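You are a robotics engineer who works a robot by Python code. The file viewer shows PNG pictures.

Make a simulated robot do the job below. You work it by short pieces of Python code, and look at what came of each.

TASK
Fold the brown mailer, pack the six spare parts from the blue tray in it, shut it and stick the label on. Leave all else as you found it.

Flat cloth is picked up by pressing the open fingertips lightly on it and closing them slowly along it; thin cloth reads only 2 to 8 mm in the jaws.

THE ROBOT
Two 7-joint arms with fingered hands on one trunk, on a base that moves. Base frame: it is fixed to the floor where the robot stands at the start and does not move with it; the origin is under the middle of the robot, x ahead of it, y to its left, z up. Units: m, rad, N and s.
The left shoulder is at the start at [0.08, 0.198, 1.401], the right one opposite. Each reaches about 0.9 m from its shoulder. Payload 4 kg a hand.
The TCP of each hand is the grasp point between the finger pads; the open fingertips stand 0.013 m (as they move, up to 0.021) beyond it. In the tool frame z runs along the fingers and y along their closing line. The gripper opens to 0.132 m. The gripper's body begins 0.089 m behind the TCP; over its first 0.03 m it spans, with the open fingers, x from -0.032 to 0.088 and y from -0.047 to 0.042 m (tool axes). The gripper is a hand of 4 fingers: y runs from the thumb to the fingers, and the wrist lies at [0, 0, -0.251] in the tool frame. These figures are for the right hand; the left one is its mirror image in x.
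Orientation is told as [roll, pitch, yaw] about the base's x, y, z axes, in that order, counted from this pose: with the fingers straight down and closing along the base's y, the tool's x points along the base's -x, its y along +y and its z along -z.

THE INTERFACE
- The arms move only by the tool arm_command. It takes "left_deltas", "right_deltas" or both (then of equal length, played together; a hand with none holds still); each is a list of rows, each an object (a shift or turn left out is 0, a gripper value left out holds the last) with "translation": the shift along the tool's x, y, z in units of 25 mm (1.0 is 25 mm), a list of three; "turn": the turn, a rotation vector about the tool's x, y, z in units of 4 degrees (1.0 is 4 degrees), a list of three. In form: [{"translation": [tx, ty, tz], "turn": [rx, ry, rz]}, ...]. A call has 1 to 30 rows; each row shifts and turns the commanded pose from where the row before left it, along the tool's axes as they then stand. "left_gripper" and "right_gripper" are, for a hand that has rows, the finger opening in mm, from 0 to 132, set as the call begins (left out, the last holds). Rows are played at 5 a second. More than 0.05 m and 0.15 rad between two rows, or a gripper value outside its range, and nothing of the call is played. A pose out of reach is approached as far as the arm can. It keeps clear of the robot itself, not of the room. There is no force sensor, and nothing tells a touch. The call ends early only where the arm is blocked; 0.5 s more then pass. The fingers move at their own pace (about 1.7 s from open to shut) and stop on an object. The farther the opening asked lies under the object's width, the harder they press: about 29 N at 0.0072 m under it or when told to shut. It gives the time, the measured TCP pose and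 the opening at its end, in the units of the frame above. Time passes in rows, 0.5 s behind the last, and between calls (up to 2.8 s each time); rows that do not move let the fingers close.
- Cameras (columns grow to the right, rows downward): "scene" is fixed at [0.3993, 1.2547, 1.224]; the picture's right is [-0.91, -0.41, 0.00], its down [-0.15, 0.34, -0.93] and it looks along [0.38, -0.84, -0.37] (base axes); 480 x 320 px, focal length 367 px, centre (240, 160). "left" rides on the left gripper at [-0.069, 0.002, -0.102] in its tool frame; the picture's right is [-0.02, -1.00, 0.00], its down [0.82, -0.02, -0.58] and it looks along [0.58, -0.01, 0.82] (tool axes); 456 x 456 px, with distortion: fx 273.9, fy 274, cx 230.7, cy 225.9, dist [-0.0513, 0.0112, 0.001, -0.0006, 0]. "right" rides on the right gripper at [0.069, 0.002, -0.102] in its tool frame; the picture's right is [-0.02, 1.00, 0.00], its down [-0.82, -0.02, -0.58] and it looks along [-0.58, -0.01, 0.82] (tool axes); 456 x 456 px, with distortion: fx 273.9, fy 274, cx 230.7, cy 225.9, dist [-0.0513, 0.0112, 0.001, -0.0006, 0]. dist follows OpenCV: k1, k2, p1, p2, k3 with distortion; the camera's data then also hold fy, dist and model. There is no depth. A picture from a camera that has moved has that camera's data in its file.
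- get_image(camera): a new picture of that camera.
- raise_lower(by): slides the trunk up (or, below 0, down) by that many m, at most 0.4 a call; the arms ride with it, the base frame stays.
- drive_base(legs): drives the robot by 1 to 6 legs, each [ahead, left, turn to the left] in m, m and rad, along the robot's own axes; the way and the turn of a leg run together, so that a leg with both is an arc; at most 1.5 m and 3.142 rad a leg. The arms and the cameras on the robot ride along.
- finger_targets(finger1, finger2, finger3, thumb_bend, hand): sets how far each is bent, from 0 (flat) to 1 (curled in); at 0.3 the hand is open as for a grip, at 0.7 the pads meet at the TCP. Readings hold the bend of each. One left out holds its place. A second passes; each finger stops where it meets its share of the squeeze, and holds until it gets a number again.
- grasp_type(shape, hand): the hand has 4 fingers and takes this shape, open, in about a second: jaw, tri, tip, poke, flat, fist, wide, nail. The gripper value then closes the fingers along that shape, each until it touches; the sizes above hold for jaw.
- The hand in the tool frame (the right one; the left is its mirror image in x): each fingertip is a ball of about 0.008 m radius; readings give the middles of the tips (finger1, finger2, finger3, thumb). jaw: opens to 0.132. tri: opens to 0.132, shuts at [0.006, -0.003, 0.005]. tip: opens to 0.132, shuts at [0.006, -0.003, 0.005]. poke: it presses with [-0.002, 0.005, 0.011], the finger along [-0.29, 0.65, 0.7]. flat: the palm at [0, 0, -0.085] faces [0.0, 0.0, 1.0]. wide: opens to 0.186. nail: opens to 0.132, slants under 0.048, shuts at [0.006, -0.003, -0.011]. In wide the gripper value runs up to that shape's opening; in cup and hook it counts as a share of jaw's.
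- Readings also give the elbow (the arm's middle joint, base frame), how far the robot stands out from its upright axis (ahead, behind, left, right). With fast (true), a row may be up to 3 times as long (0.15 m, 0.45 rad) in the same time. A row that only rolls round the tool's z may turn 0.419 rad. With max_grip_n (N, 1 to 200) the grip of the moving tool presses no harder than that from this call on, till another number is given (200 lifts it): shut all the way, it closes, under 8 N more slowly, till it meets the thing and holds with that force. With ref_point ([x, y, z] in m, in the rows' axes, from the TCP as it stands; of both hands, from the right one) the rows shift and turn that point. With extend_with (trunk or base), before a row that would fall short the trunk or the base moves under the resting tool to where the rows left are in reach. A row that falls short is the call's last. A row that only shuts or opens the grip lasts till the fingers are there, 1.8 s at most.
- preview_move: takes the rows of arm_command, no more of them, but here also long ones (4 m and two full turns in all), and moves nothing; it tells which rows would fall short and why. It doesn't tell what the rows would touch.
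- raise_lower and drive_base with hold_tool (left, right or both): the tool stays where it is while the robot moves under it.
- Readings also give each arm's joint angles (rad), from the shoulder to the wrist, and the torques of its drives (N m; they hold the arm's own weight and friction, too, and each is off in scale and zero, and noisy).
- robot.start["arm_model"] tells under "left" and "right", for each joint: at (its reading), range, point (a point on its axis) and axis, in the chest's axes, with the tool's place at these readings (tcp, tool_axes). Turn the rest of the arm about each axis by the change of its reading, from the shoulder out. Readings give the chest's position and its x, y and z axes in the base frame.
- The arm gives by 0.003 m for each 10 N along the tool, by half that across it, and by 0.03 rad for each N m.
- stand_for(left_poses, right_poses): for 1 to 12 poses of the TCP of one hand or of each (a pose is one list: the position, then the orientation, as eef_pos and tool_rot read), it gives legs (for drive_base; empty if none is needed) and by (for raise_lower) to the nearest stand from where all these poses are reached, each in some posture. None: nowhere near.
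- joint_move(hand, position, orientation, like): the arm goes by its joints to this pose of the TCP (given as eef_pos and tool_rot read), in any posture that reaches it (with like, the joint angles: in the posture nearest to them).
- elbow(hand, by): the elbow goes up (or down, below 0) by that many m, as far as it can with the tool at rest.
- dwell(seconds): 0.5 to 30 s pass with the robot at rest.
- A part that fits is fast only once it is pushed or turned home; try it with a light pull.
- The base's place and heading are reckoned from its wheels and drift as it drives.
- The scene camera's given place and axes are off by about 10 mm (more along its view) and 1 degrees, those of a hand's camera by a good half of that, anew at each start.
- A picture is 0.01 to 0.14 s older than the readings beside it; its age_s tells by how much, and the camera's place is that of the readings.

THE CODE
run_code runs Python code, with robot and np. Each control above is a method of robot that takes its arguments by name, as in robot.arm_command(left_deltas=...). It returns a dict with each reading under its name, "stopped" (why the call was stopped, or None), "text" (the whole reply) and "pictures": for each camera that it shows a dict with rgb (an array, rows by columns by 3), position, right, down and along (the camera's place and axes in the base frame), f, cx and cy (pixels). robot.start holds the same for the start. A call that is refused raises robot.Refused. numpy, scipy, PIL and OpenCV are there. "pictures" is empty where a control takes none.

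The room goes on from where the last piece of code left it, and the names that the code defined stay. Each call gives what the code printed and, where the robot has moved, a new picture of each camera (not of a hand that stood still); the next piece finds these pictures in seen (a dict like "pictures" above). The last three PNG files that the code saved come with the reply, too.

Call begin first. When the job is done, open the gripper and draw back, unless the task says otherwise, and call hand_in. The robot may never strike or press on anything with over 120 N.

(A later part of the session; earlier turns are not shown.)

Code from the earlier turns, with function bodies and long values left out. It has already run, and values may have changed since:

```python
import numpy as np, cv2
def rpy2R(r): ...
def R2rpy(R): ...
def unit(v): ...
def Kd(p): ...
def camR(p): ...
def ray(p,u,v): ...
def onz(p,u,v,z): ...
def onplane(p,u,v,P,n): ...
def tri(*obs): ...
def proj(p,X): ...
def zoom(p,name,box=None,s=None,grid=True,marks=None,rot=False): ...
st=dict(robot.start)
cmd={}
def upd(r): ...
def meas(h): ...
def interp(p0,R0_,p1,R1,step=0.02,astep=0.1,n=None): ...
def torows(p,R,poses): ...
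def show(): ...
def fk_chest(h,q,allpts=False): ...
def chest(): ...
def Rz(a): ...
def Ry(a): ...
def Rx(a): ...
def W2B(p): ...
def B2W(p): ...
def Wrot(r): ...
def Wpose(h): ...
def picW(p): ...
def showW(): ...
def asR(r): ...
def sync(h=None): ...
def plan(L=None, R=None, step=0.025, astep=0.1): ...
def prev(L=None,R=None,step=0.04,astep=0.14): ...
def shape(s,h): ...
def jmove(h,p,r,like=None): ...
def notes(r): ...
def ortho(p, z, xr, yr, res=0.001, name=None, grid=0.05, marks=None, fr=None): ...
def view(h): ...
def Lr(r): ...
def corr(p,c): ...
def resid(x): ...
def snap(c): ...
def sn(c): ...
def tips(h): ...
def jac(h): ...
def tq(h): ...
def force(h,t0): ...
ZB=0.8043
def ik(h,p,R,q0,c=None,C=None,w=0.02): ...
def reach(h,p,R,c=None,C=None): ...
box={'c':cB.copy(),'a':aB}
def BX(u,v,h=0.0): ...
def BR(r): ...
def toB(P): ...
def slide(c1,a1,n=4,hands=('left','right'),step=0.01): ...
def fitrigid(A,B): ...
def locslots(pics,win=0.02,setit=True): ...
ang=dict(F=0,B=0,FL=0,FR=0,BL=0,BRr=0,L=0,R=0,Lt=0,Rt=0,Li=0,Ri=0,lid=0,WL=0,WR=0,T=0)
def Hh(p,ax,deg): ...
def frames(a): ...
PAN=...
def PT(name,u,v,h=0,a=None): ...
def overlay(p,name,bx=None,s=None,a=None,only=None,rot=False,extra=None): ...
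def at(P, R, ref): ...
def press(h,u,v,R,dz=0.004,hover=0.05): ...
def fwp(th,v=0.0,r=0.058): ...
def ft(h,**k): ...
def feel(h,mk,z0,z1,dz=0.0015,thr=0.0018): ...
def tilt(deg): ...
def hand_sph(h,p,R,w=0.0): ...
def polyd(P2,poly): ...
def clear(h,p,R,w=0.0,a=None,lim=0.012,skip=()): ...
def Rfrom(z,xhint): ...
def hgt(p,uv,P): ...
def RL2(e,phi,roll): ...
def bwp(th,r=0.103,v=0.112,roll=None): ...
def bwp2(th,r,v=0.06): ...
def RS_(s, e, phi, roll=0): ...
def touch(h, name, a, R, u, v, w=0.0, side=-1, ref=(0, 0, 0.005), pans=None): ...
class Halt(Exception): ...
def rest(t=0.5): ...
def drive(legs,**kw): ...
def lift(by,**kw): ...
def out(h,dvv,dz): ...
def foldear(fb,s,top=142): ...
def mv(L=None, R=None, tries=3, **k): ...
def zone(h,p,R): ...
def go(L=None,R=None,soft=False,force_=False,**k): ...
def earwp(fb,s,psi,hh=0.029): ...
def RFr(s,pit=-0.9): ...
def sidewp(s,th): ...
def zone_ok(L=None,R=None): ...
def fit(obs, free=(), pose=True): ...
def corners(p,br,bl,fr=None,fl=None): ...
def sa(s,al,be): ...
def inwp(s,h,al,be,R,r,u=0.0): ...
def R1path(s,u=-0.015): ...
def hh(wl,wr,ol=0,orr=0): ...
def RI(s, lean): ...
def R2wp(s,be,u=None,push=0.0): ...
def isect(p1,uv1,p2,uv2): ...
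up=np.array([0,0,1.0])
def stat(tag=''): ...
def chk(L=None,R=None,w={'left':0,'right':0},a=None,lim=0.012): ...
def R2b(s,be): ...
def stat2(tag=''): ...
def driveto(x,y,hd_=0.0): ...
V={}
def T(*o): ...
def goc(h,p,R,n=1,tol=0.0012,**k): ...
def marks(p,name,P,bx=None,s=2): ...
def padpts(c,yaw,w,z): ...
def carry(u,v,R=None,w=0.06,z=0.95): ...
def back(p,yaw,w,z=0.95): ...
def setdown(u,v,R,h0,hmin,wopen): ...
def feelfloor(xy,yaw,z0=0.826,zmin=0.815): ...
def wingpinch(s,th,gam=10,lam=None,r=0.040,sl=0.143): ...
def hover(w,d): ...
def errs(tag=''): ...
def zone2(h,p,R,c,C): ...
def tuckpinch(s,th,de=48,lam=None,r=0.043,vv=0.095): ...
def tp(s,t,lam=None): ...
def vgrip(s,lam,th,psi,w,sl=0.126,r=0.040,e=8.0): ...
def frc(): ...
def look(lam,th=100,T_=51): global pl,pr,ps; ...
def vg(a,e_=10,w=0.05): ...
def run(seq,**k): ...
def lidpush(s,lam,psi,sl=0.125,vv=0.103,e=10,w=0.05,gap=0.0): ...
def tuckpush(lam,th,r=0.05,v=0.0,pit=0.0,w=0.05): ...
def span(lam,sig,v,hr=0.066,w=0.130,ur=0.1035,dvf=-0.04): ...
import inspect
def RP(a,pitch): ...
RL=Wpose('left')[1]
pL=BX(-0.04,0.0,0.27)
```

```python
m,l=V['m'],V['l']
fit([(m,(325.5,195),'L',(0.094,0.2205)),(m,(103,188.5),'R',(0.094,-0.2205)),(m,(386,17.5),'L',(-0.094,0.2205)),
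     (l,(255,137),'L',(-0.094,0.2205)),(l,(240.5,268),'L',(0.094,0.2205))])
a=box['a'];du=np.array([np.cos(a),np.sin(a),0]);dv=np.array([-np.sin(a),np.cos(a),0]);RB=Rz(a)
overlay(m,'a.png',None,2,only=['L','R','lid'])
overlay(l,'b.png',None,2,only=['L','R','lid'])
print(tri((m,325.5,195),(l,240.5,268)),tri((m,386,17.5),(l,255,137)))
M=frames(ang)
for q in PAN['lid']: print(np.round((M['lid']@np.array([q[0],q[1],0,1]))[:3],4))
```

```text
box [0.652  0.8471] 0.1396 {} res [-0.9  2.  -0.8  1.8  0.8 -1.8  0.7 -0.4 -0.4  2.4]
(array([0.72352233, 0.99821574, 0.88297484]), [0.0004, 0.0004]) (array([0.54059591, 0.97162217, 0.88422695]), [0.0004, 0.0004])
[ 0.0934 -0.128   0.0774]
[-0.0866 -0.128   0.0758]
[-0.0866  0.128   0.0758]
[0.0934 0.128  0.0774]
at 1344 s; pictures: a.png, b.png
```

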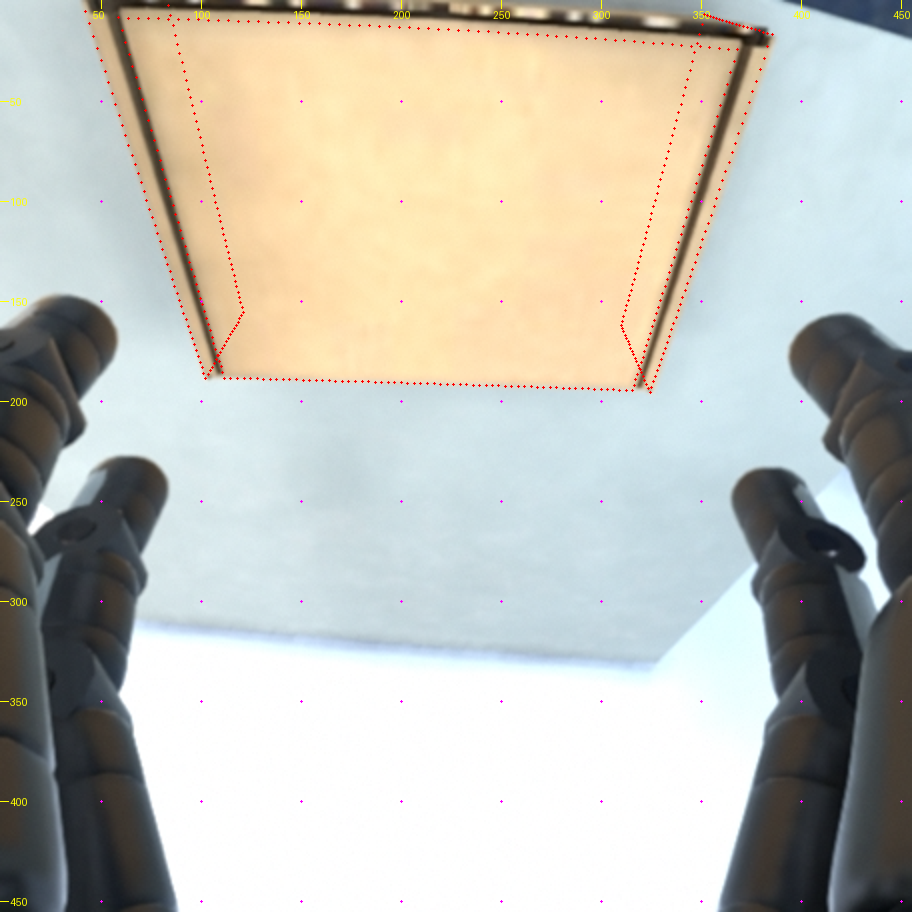

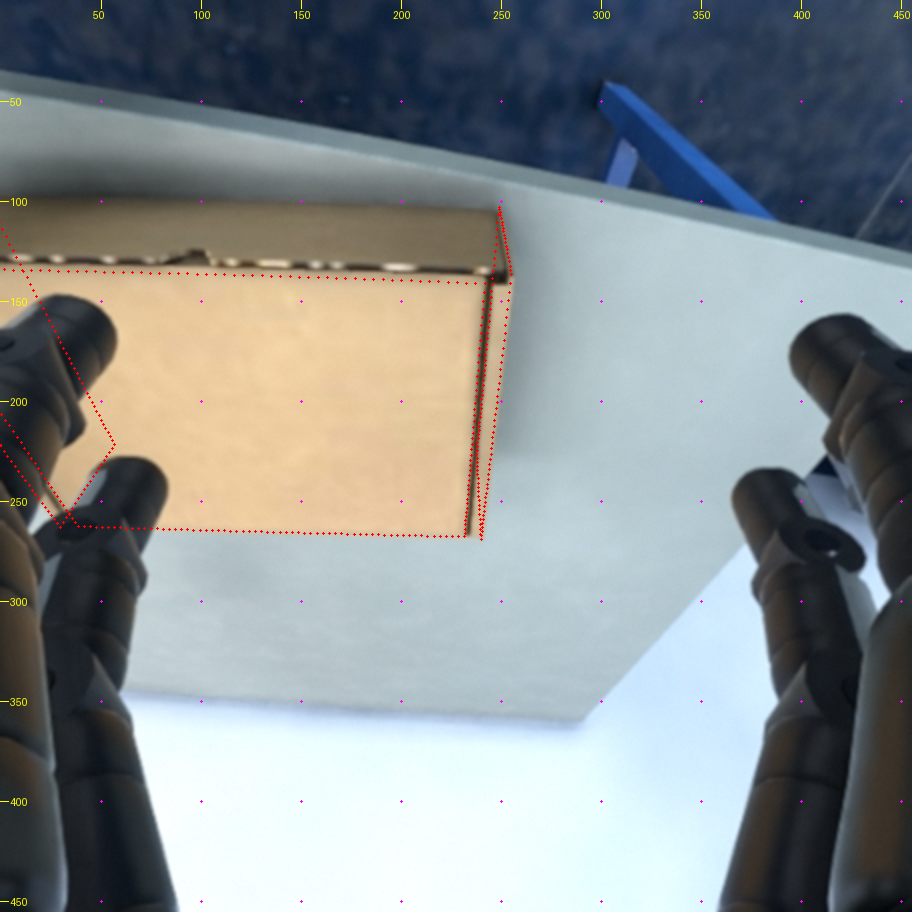

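```python
HL=0.0778  # lid top
th=np.radians(20)
Rr=RP(du,th)
FARZ=0.108
def rpose(hfar,u=0.058,v=-0.0216,R=None):
    R=Rr if R is None else R
    return (BX(u,v,HL+hfar)-R[:,2]*FARZ,R)
print(toB(rpose(0)[0]))
pL=BX(-0.05,0.03,0.30)
pathR=[(rpose(0.06,v=-0.12)[0],Rr),rpose(0.03)]
print(prev(L=[(pL,RL)]),zone_ok([(pL,RL)],None))
print(prev(R=pathR+[rpose(0),(rpose(0)[0]-Rr[:,2]*0.05,Rr)]),zone_ok(None,pathR+[rpose(0),(rpose(0)[0]-Rr[:,2]*0.05,Rr)]))
chk(L=[(pL,RL),(pL,RL)],R=pathR,w={'left':132,'right':0})
for P in (rpose(0.03),rpose(0)):
    o=reach('right',*P);print(np.round(o[0],2),o[1]);print(o[2].round(3))
```

```text
[-0.0434868  -0.0216      0.11473818]
every row is in reach
True True
every row is in reach
True True
n 15 {'hh': (65, 'tip', 'cam', 2)}
[-0.65 -0.48  1.24  0.47  1.54  0.56 -1.65] 0.00013456801280858606
[[0.107 0.58  1.516]
 [0.107 0.58  1.416]
 [0.045 0.534 1.267]
 [0.158 0.62  1.171]
 [0.222 0.668 1.104]
 [0.378 0.787 1.035]
 [0.443 0.796 1.011]]
[-0.65 -0.39  1.2   0.32  1.32  0.56 -1.4 ] 5.93993083976436e-05
[[0.107 0.58  1.516]
 [0.107 0.58  1.416]
 [0.056 0.542 1.261]
 [0.172 0.63  1.17 ]
 [0.229 0.674 1.095]
 [0.378 0.787 1.005]
 [0.443 0.796 0.981]]
at 1344 s; pictures: scene
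```

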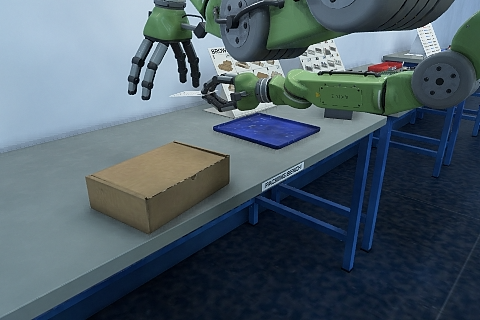

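```python
go(L=[(pL,RL)],step=0.025)
go(R=pathR,step=0.015,astep=0.05)
showW()
V['n']=snap('left');V['o']=snap('right');V['s']=snap('scene')
def labc():
    p,R=Wpose('right');return np.array([p+R@np.array([x,0,z]) for x,z in ((0.0385,-0.008),(-0.0385,-0.008),(-0.0385,FARZ),(0.0385,FARZ))])
marks(V['n'],'a.png',labc(),None,2);marks(V['o'],'b.png',labc(),None,2);zoom(V['s'],'c.png',(70,60,310,240),4)
```

```text
left [0.5986 0.8687 1.1034] [-0.004  0.152 -2.983] err mm [ 0.4 -1.2 -0.9] rad [0. 0. 0.] w 0.1294
right [0.6134 0.8196 0.948 ] [ 1.22  -0.003 -1.431] err mm [ 1.5 -0.1 -1. ] rad [-0.003  0.001  0.   ] w 0.0
left [0.5986 0.869  1.1035] [-2.000e-03  1.520e-01 -2.983e+00] w 0.1294 q [-0.243, 0.11, 1.126, 0.902, 1.038, -2.653, -0.091]
right [0.6134 0.8196 0.948 ] [ 1.22  -0.003 -1.431] w 0.0 q [-0.654, -0.503, 1.435, 0.232, 1.405, 0.552, -1.496]
base [0.03 0.78] -0.011 chest z 1.4086 t 1348.7
at 1349 s; pictures: scene, right, left, a.png, b.png, c.png
```

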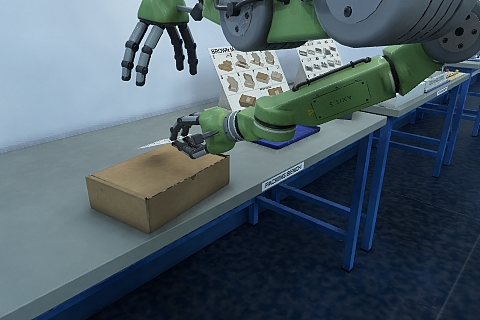

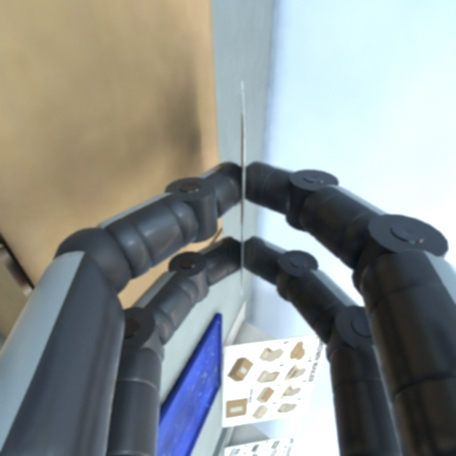

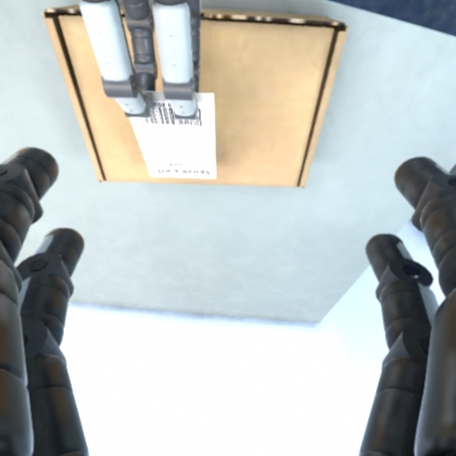

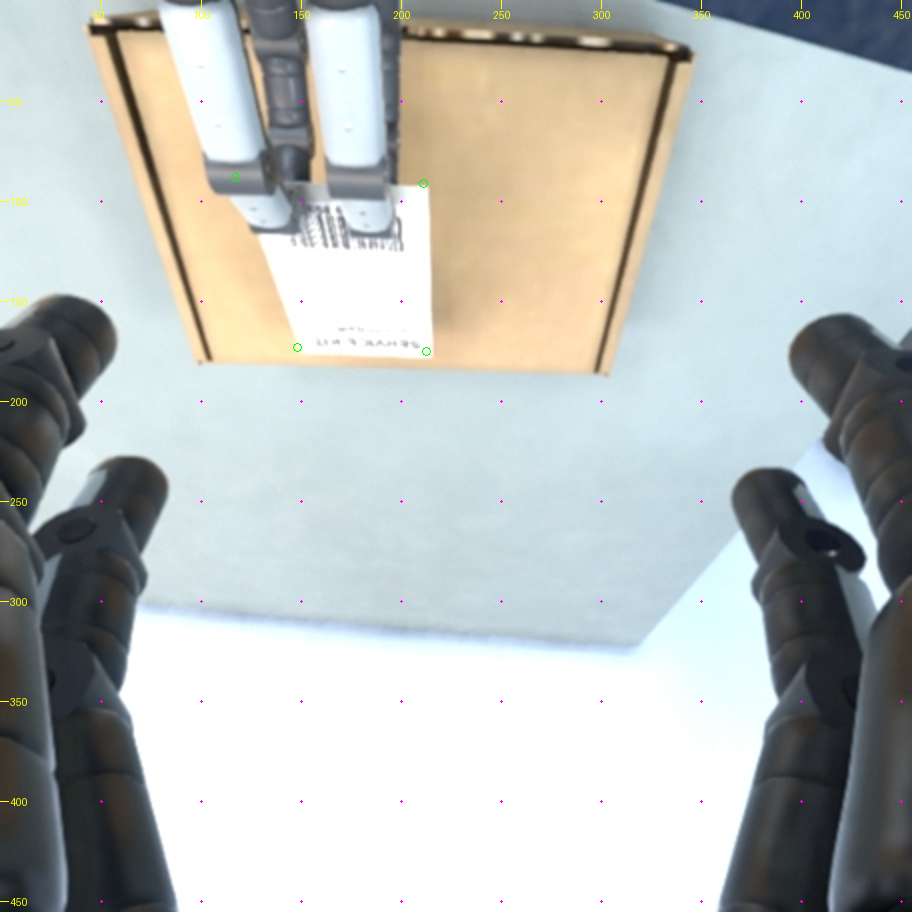

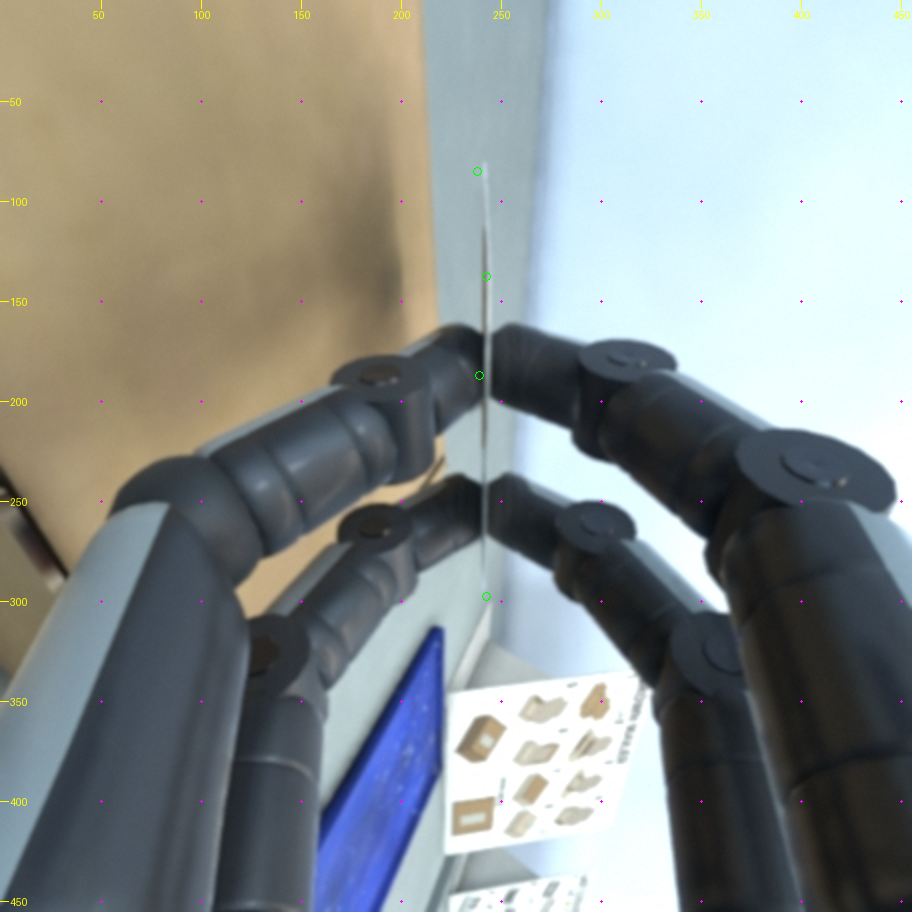

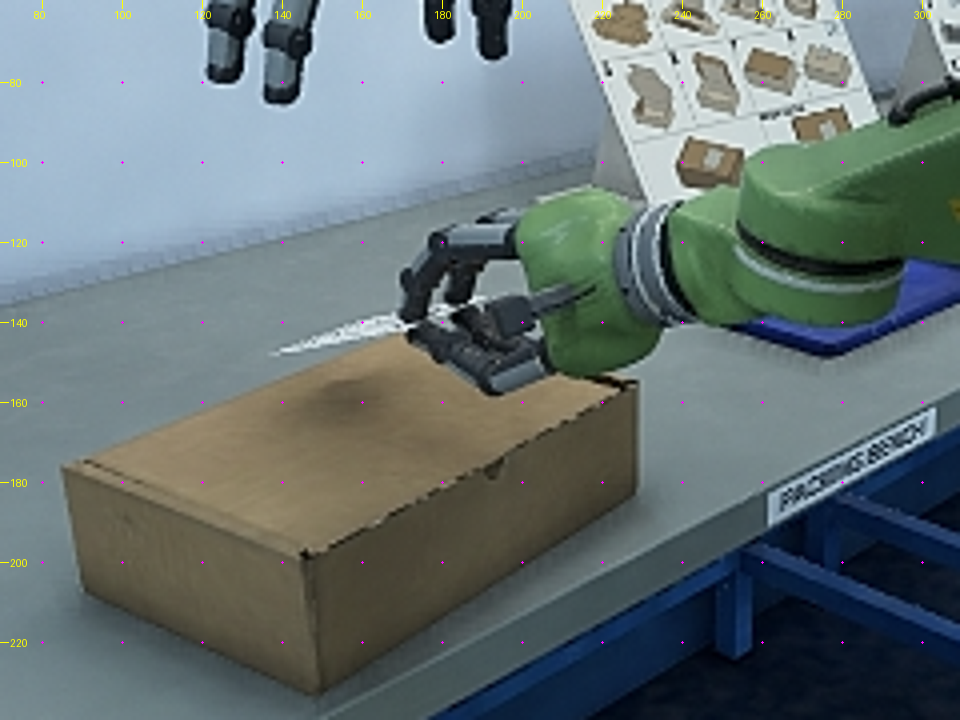

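```python
n_,o_=V['n'],V['o']
zoom(n_,'a.png',(120,80,240,200),8)
overlay(n_,'b.png',(30,0,370,210),3,only=['L','R','lid'])
P,res=tri((n_,216,178),(o_,241.5,80.5));print('FL',toB(P),res, Wpose('right')[1].T@(P-Wpose('right')[0]))
print('FR',toB(onz(n_,149.5,176,P[2])))
P2,res=tri((n_,214,92.5),(o_,243,137));print('NL',toB(P2),res)
print([toB(x).round(4) for x in labc()])
```

```text
FL [0.06197512 0.01971371 0.10816524] [0.0005, 0.0005] [0.04172361 0.00247301 0.10979956]
FR [ 0.06206404 -0.05922996  0.10816524]
NL [-0.04898839  0.01781308  0.14637818] [0.0011, 0.0011]
[array([-0.0495,  0.0166,  0.1463]), array([-0.0495, -0.0604,  0.1466]), array([ 0.0595, -0.0605,  0.1067]), array([0.0594, 0.0165, 0.1065])]
at 1349 s; pictures: a.png, b.png
```

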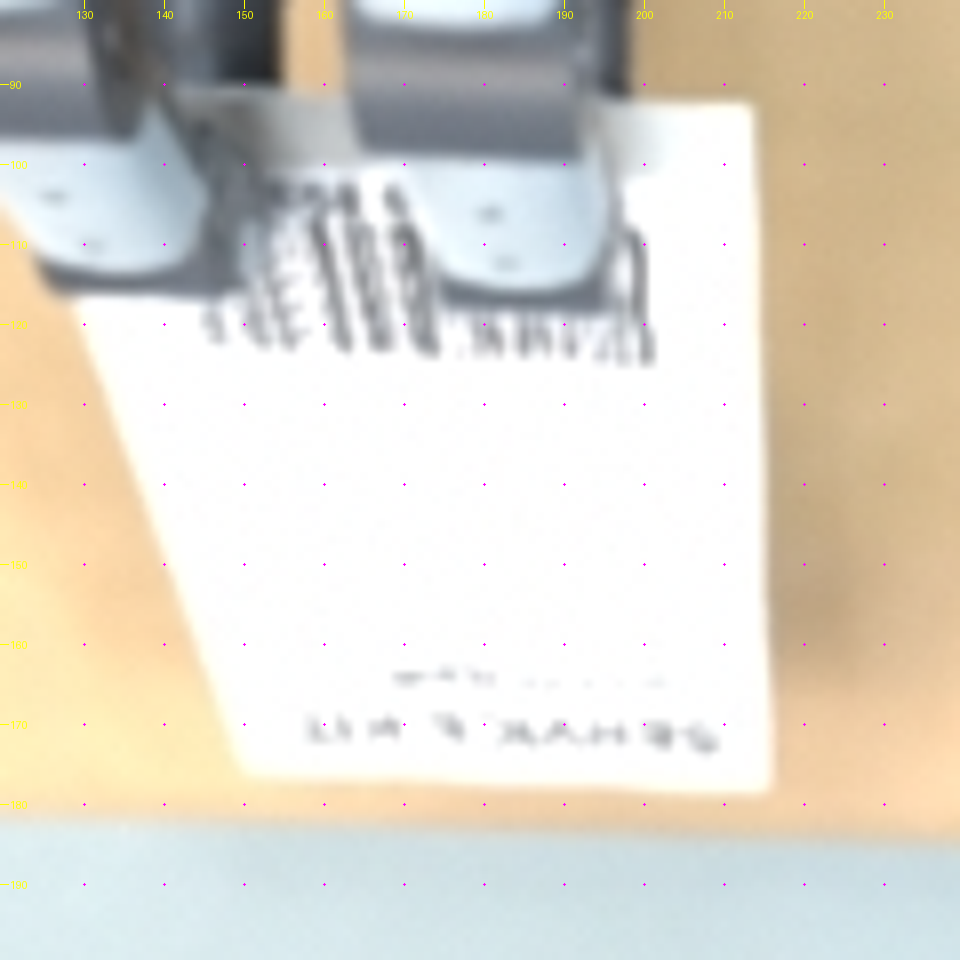

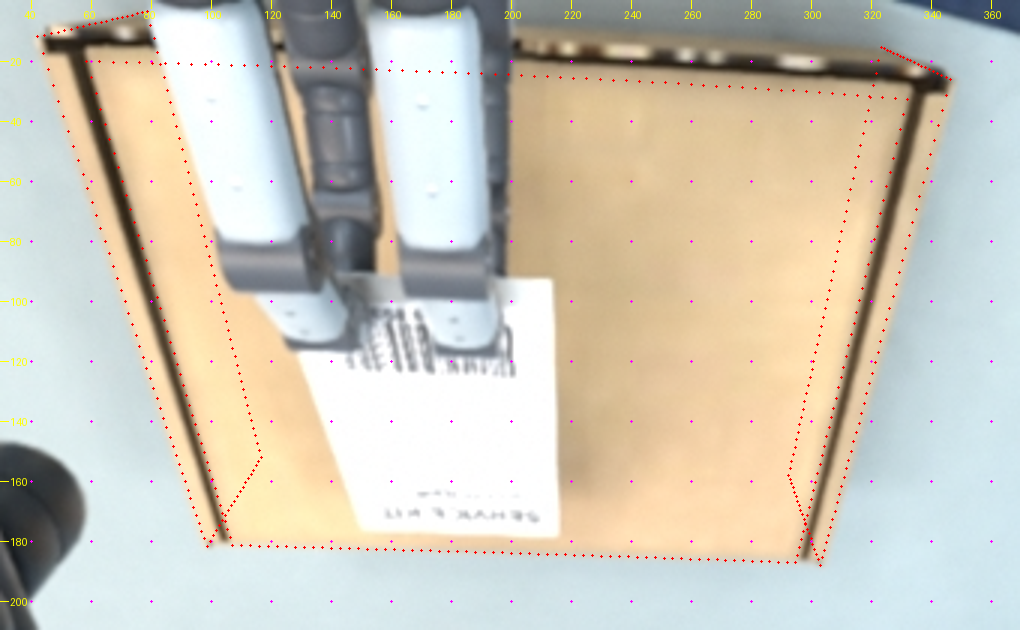

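```python
def RLt(psi,t):
    d=du*np.cos(psi)-dv*np.sin(psi);return Rfrom(d*np.sin(t)-up*np.cos(t),d)
RLp=RLt(0.7,0.3)
def lpin(u,v,h,R=None):
    R=RLp if R is None else R
    return (BX(u,v,h)-R@np.array([-0.018,0,0.005]),R)
pR0=Wpose('right')[0].copy()
pRt=pR0-du*0.003-dv*0.002-up*0.0305
print(toB(pRt))
pathL=[lpin(0.05,0.02,HL+0.16),lpin(0.052,-0.0216,HL+0.05),lpin(0.052,-0.0216,HL+0.011)]
print(prev(L=pathL),zone_ok(pathL,None))
chk(L=pathL,R=[(pRt,Rr)]*3,w={'left':0,'right':0})
print(hh(pathL[-1],(pRt,Rr),0,0),hh(pathL[-1],(pRt-Rr[:,2]*0.04,Rr),0,8))
print(clear('right',pRt,Rr,0,lim=0.03),clear('right',pRt,Rr,8,lim=0.03))
```

```text
[-0.04497886 -0.02392488  0.1132    ]
every row is in reach
True True
n 21 {'hh': (37, 'cam', 'fing1', 20), ('right', 'F'): ('fing2', 7, 9), ('right', 'lid'): ('fing1', 9, 9), ('right', 'T'): ('fing1', 9, 9), ('left', 'lid'): ('tip', 2, 20)}
(37, 'cam', 'fing1') (28, 'cam', 'tip')
{'F': ('fing2', 7), 'lid': ('fing1', 9), 'T': ('fing1', 9)} {'F': ('fing1', -7), 'lid': ('fing1', 6), 'T': ('fing1', -7)}
at 1349 s; pictures: scene
```

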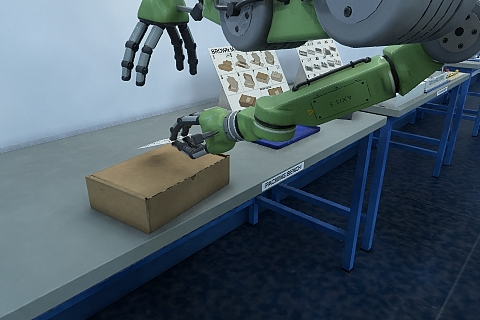

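```python
go(L=[(None,None)],lg=0,max_grip_n=12,quiet=True)
go(L=pathL[:2],step=0.02,astep=0.08)
goc('right',pRt+up*0.006,Rr,step=0.006)
showW()
V['n']=snap('left');V['o']=snap('right');V['s']=snap('scene')
marks(V['n'],'a.png',labc(),None,2);marks(V['o'],'b.png',labc(),(100,0,330,330),3);zoom(V['s'],'c.png',(110,90,250,210),7)
```

```text
left [0.7204 0.8223 0.9409] [2.000e-03 3.000e-01 2.578e+00] err mm [ 0.7 -2.4 -1.3] rad [-0.002  0.001 -0.004] w 0.0
right at [0.6106 0.8161 0.9225] off mm [-0.2 -1.1 -1. ] w 0.0
left [0.7196 0.8231 0.9418] [2.000e-03 3.030e-01 2.581e+00] w 0.0 q [-0.197, 0.625, 0.267, 0.733, 0.585, -1.599, -1.466]
right [0.6106 0.8161 0.9225] [ 1.22e+00 -1.00e-03 -1.43e+00] w 0.0 q [-0.649, -0.422, 1.237, 0.309, 1.326, 0.548, -1.41]
base [0.03  0.779] -0.011 chest z 1.4158 t 1359.0
at 1359 s; pictures: scene, right, left, a.png, b.png, c.png
```

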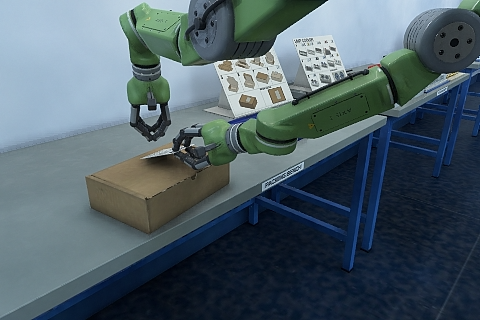

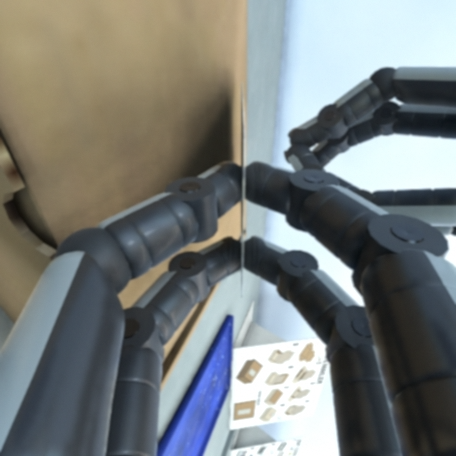

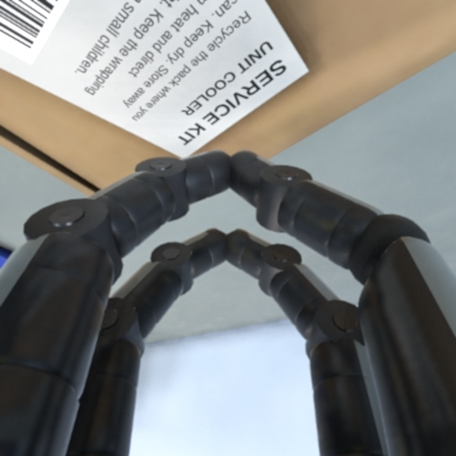

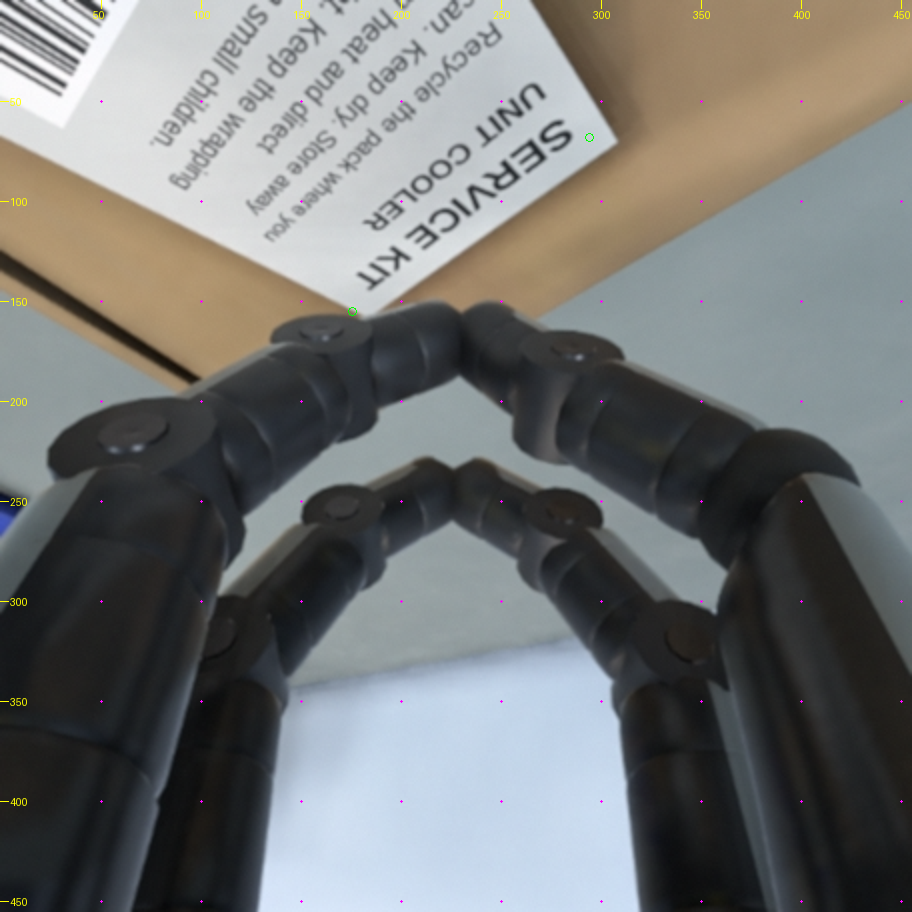

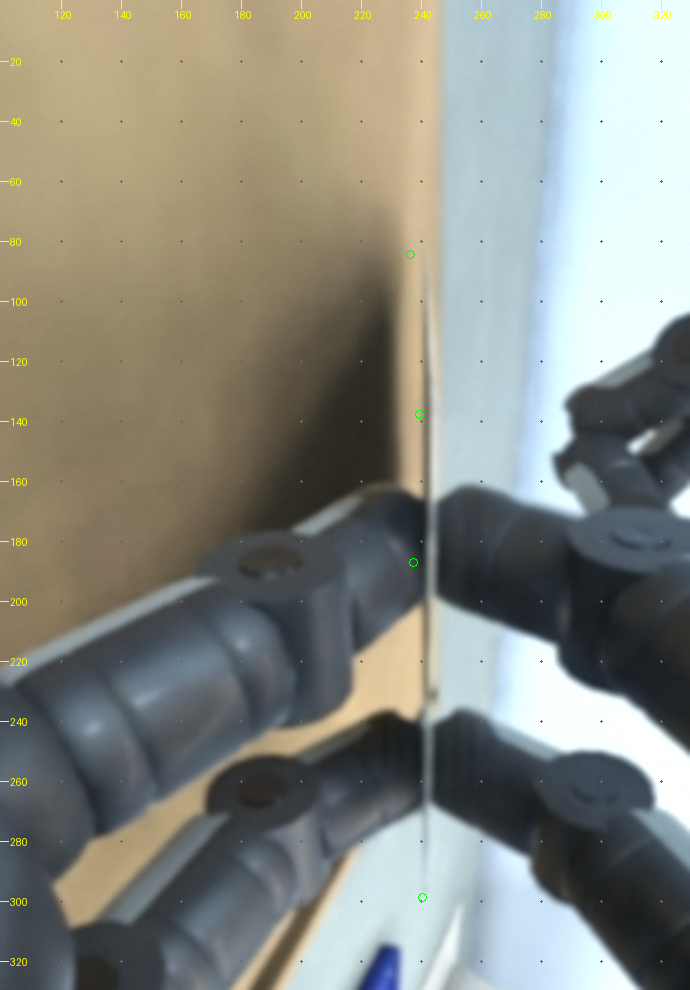

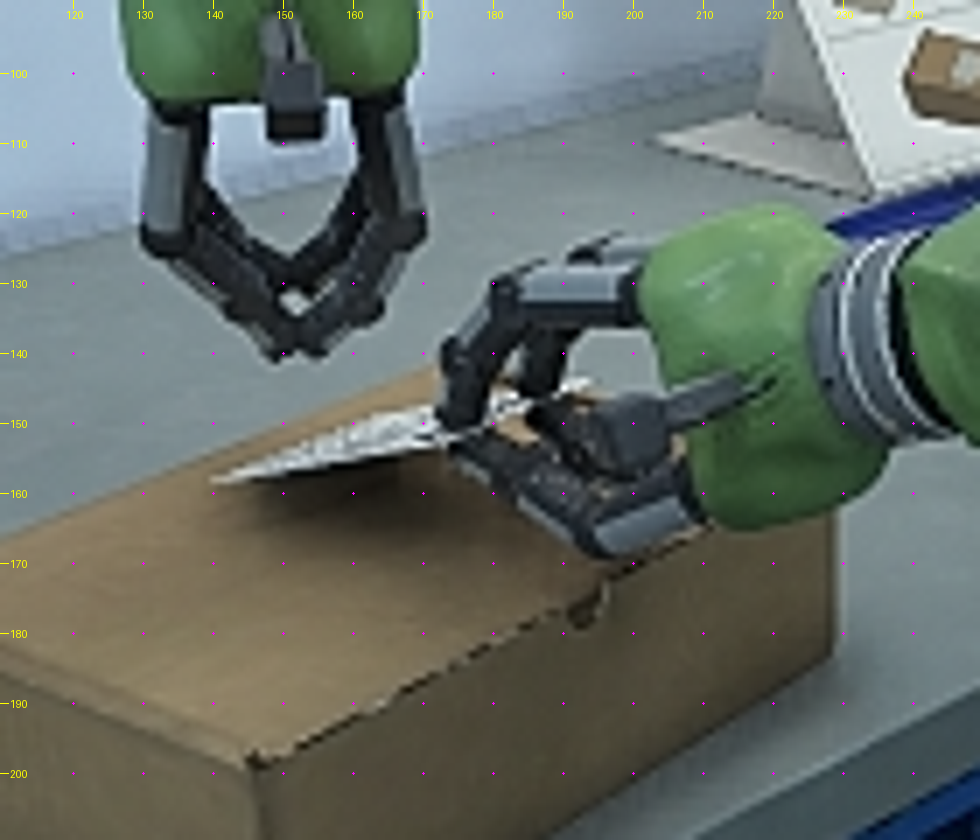

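```python
P,res=tri((V['n'],308.3,71),(V['o'],241.5,81));print('FL',toB(P),res)
print('lid far edge', toB(onz(V['n'],440,58,ZB+HL)),toB(onz(V['n'],275,155,ZB+HL)), 'right gap',toB(onz(V['n'],50,160,ZB+HL)))
print('FR',toB(onz(V['n'],182,158,P[2])))
goc('right',pRt+up*0.0005,Rr,step=0.002)
V['n']=snap('left');V['o']=snap('right');V['s']=snap('scene')
zoom(V['n'],'a.png',(150,0,400,180),4);zoom(V['o'],'b.png',(180,40,300,200),5);zoom(V['s'],'c.png',(110,90,250,210),7)
```

```text
FL [0.05948401 0.01684154 0.0836614 ] [0.0014, 0.0014]
lid far edge [0.09353538 0.06801304 0.0778    ] [ 0.09427386 -0.01949111  0.0778    ] right gap [ 0.01085222 -0.12829606  0.0778    ]
FR [ 0.05852828 -0.06032013  0.0836614 ]
right at [0.6101 0.8166 0.9175] off mm [-0.6 -0.6 -0.5] w 0.0
at 1360 s; pictures: scene, right, a.png, b.png, c.png
```

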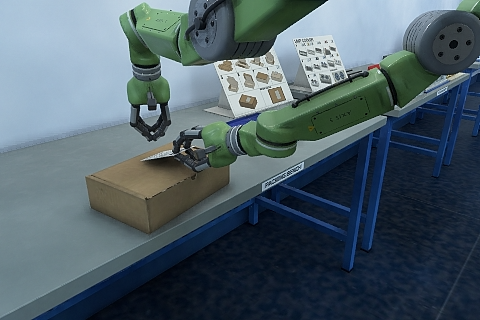

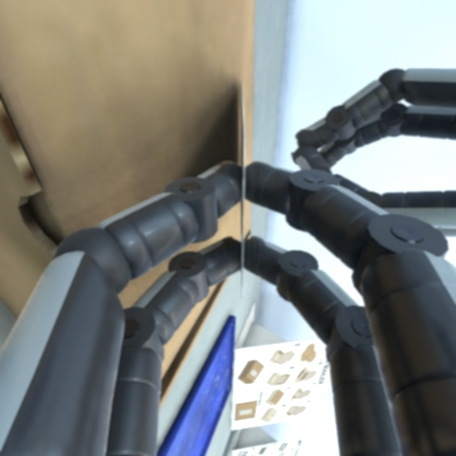

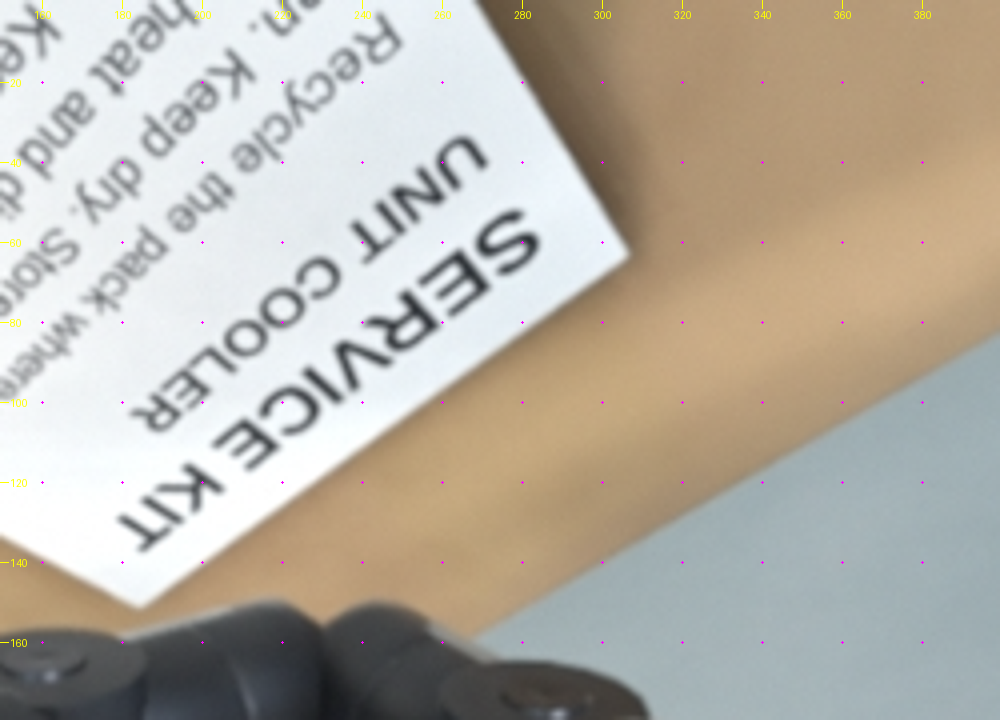

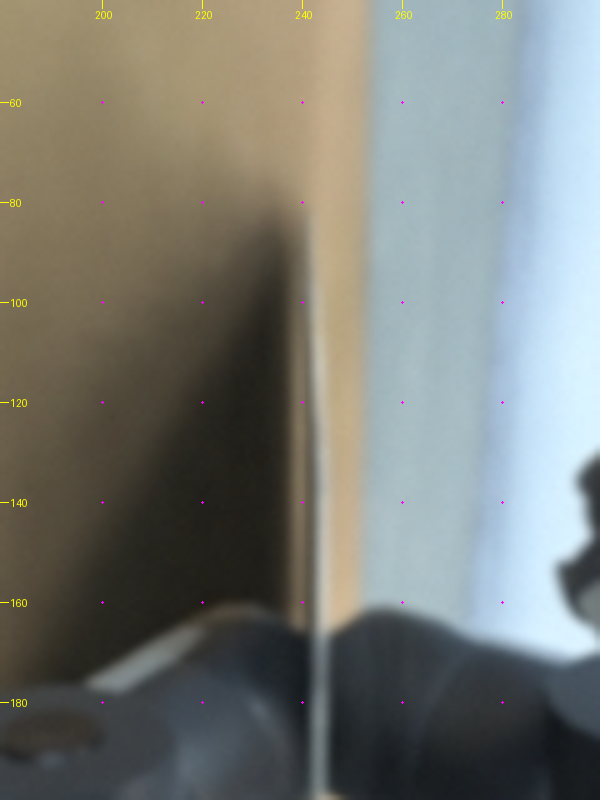

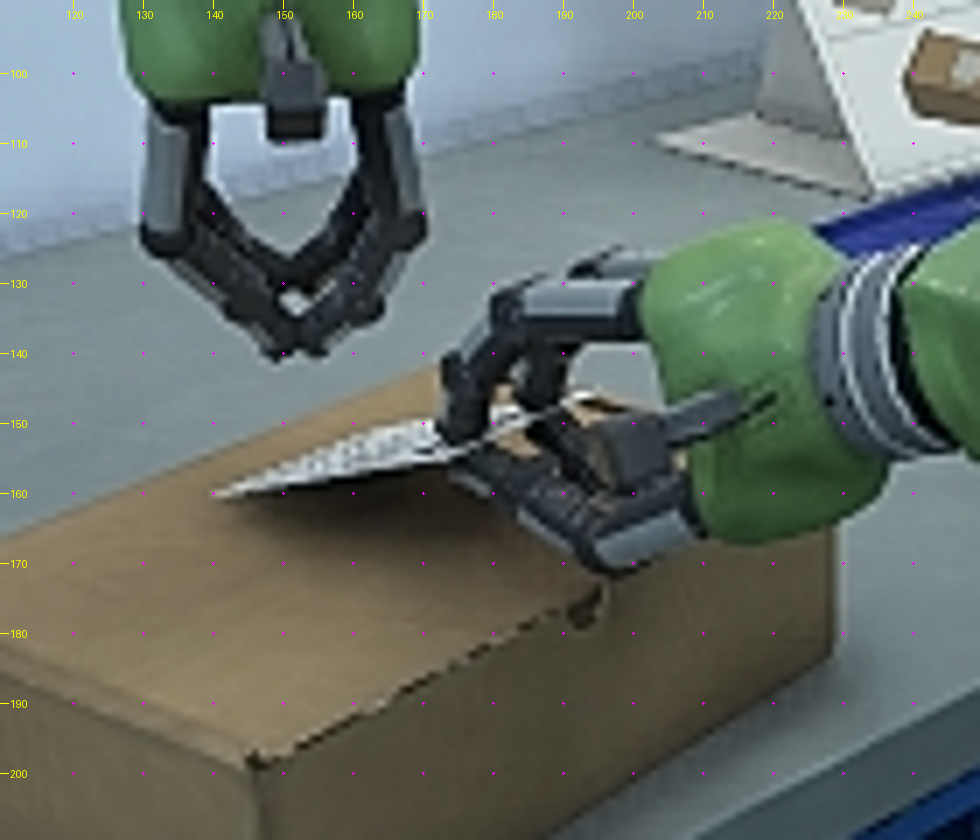

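```python
go(R=[(cmd['right'][0]-up*0.0015,None)],step=0.002)
goc('left',*lpin(0.051,-0.0216,HL+0.020),step=0.008)
TL=tq('left')
e=cmd['left'][0]-Wpose('left')[0]
go(L=[(cmd['left'][0]-up*0.009,None)],step=0.002)
print(force('left',TL),[toB(t).round(4) for t in tips('left')])
V['n']=snap('left');V['o']=snap('right');V['s']=snap('scene')
zoom(V['n'],'a.png',(120,40,400,260),4);zoom(V['o'],'b.png',(180,40,300,200),5);zoom(V['s'],'c.png',(110,90,250,210),7)
```

```text
right [0.6109 0.8161 0.9156] [ 1.218e+00 -1.000e-03 -1.429e+00] err mm [ 0.2 -1.1 -0.9] rad [-0.002  0.004  0.002] w 0.0
left at [0.7197 0.8244 0.9128] off mm [ 0.9 -0.   0.6] w 0.0
left [0.7203 0.8248 0.905 ] [2.000e-03 3.030e-01 2.579e+00] err mm [ 1.8 -1.3  2. ] rad [-0.003 -0.002 -0.003] w 0.0
[ 1.41779497 -0.44117312 -2.3600059 ] [array([ 0.0504, -0.0247,  0.0905]), array([ 0.0751, -0.0475,  0.1011]), array([ 0.0821, -0.0401,  0.1009]), array([ 0.0561, -0.0172,  0.0901])]
at 1363 s; pictures: scene, left, a.png, b.png, c.png
```

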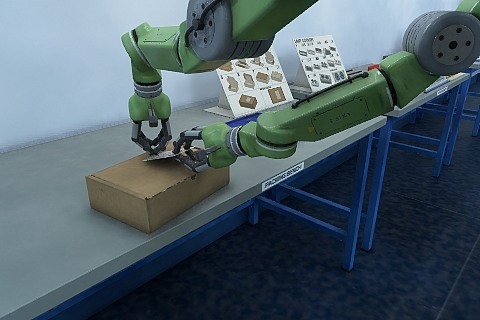

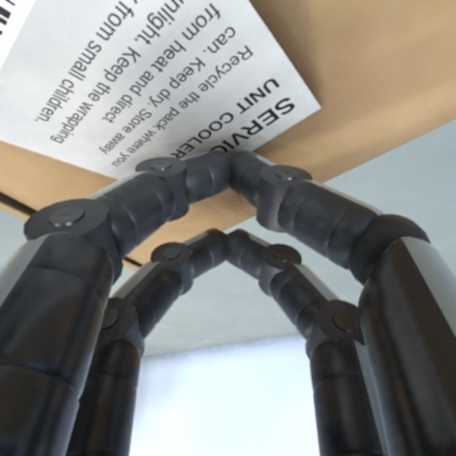

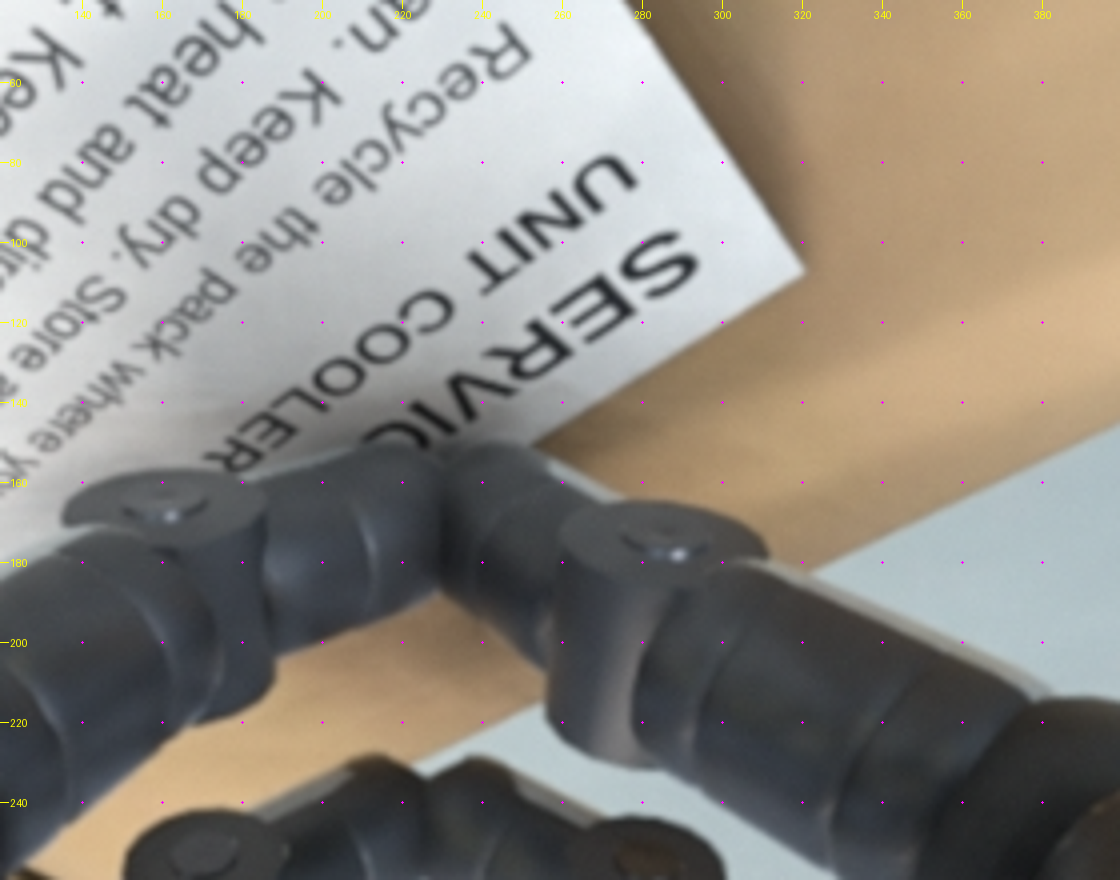

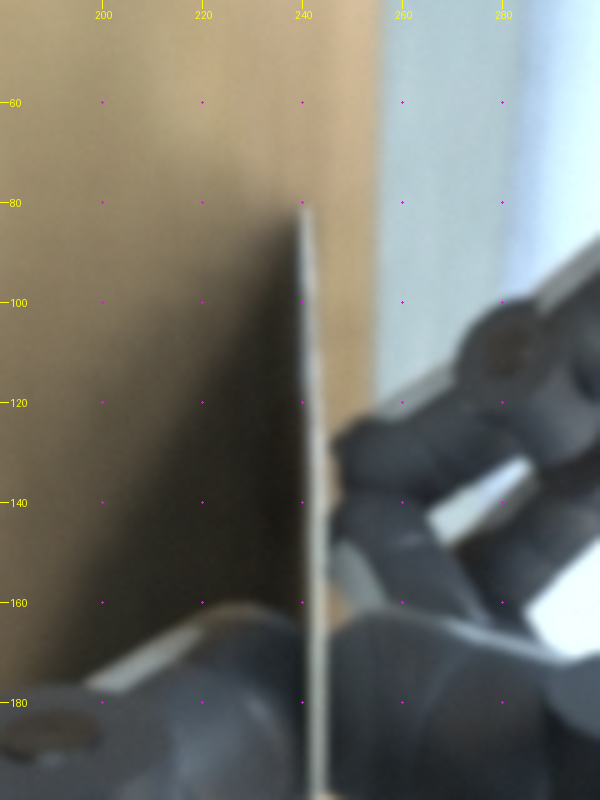

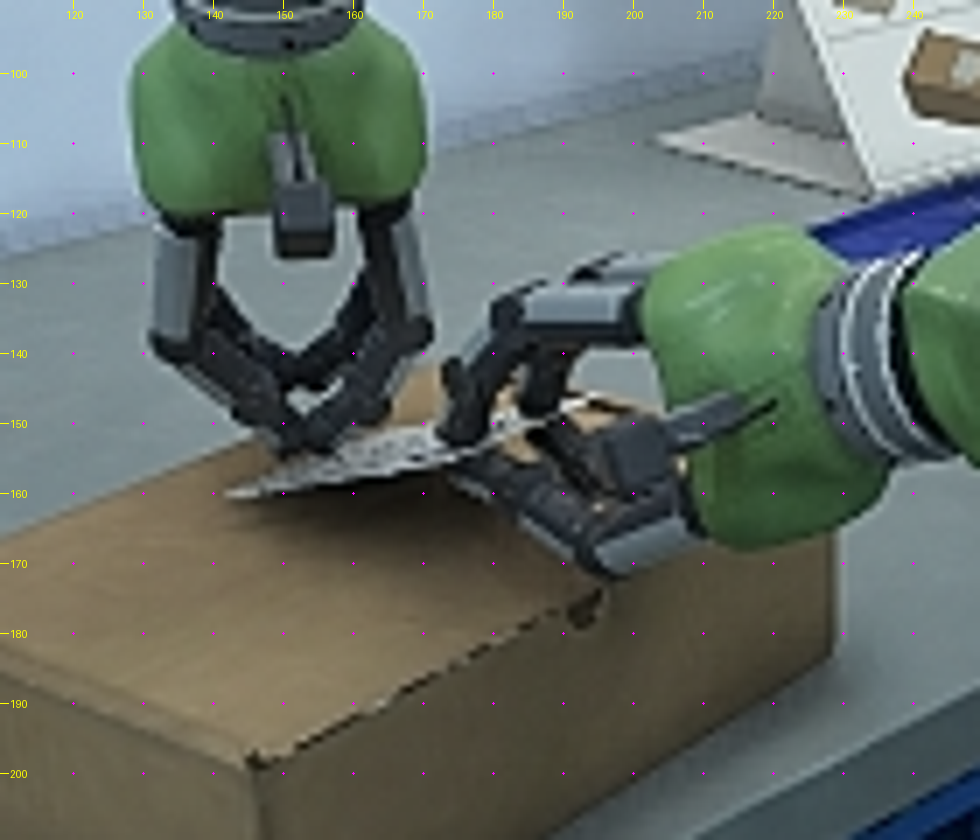

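```python
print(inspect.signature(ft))
go(L=[(cmd['left'][0]-up*0.001,None)],step=0.002)
print(force('left',TL))
ft('right',finger1=0.62,finger2=0.62)
print(st['right_bend'],[toB(t).round(4) for t in tips('right')])
V['n']=snap('left');V['o']=snap('right');V['s']=snap('scene')
zoom(V['o'],'b.png',(150,40,330,320),3);zoom(V['s'],'c.png',(110,90,250,210),7)
```

```text
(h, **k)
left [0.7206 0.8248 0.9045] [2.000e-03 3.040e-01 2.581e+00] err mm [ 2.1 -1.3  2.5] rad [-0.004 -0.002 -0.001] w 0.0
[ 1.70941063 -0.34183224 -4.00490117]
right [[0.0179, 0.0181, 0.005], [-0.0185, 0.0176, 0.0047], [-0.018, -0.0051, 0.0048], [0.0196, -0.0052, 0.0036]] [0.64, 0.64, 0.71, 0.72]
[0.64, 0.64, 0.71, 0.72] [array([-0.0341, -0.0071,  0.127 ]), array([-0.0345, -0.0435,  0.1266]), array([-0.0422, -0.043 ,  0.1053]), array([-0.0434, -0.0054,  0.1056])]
at 1365 s; pictures: scene, right, b.png, c.png
```

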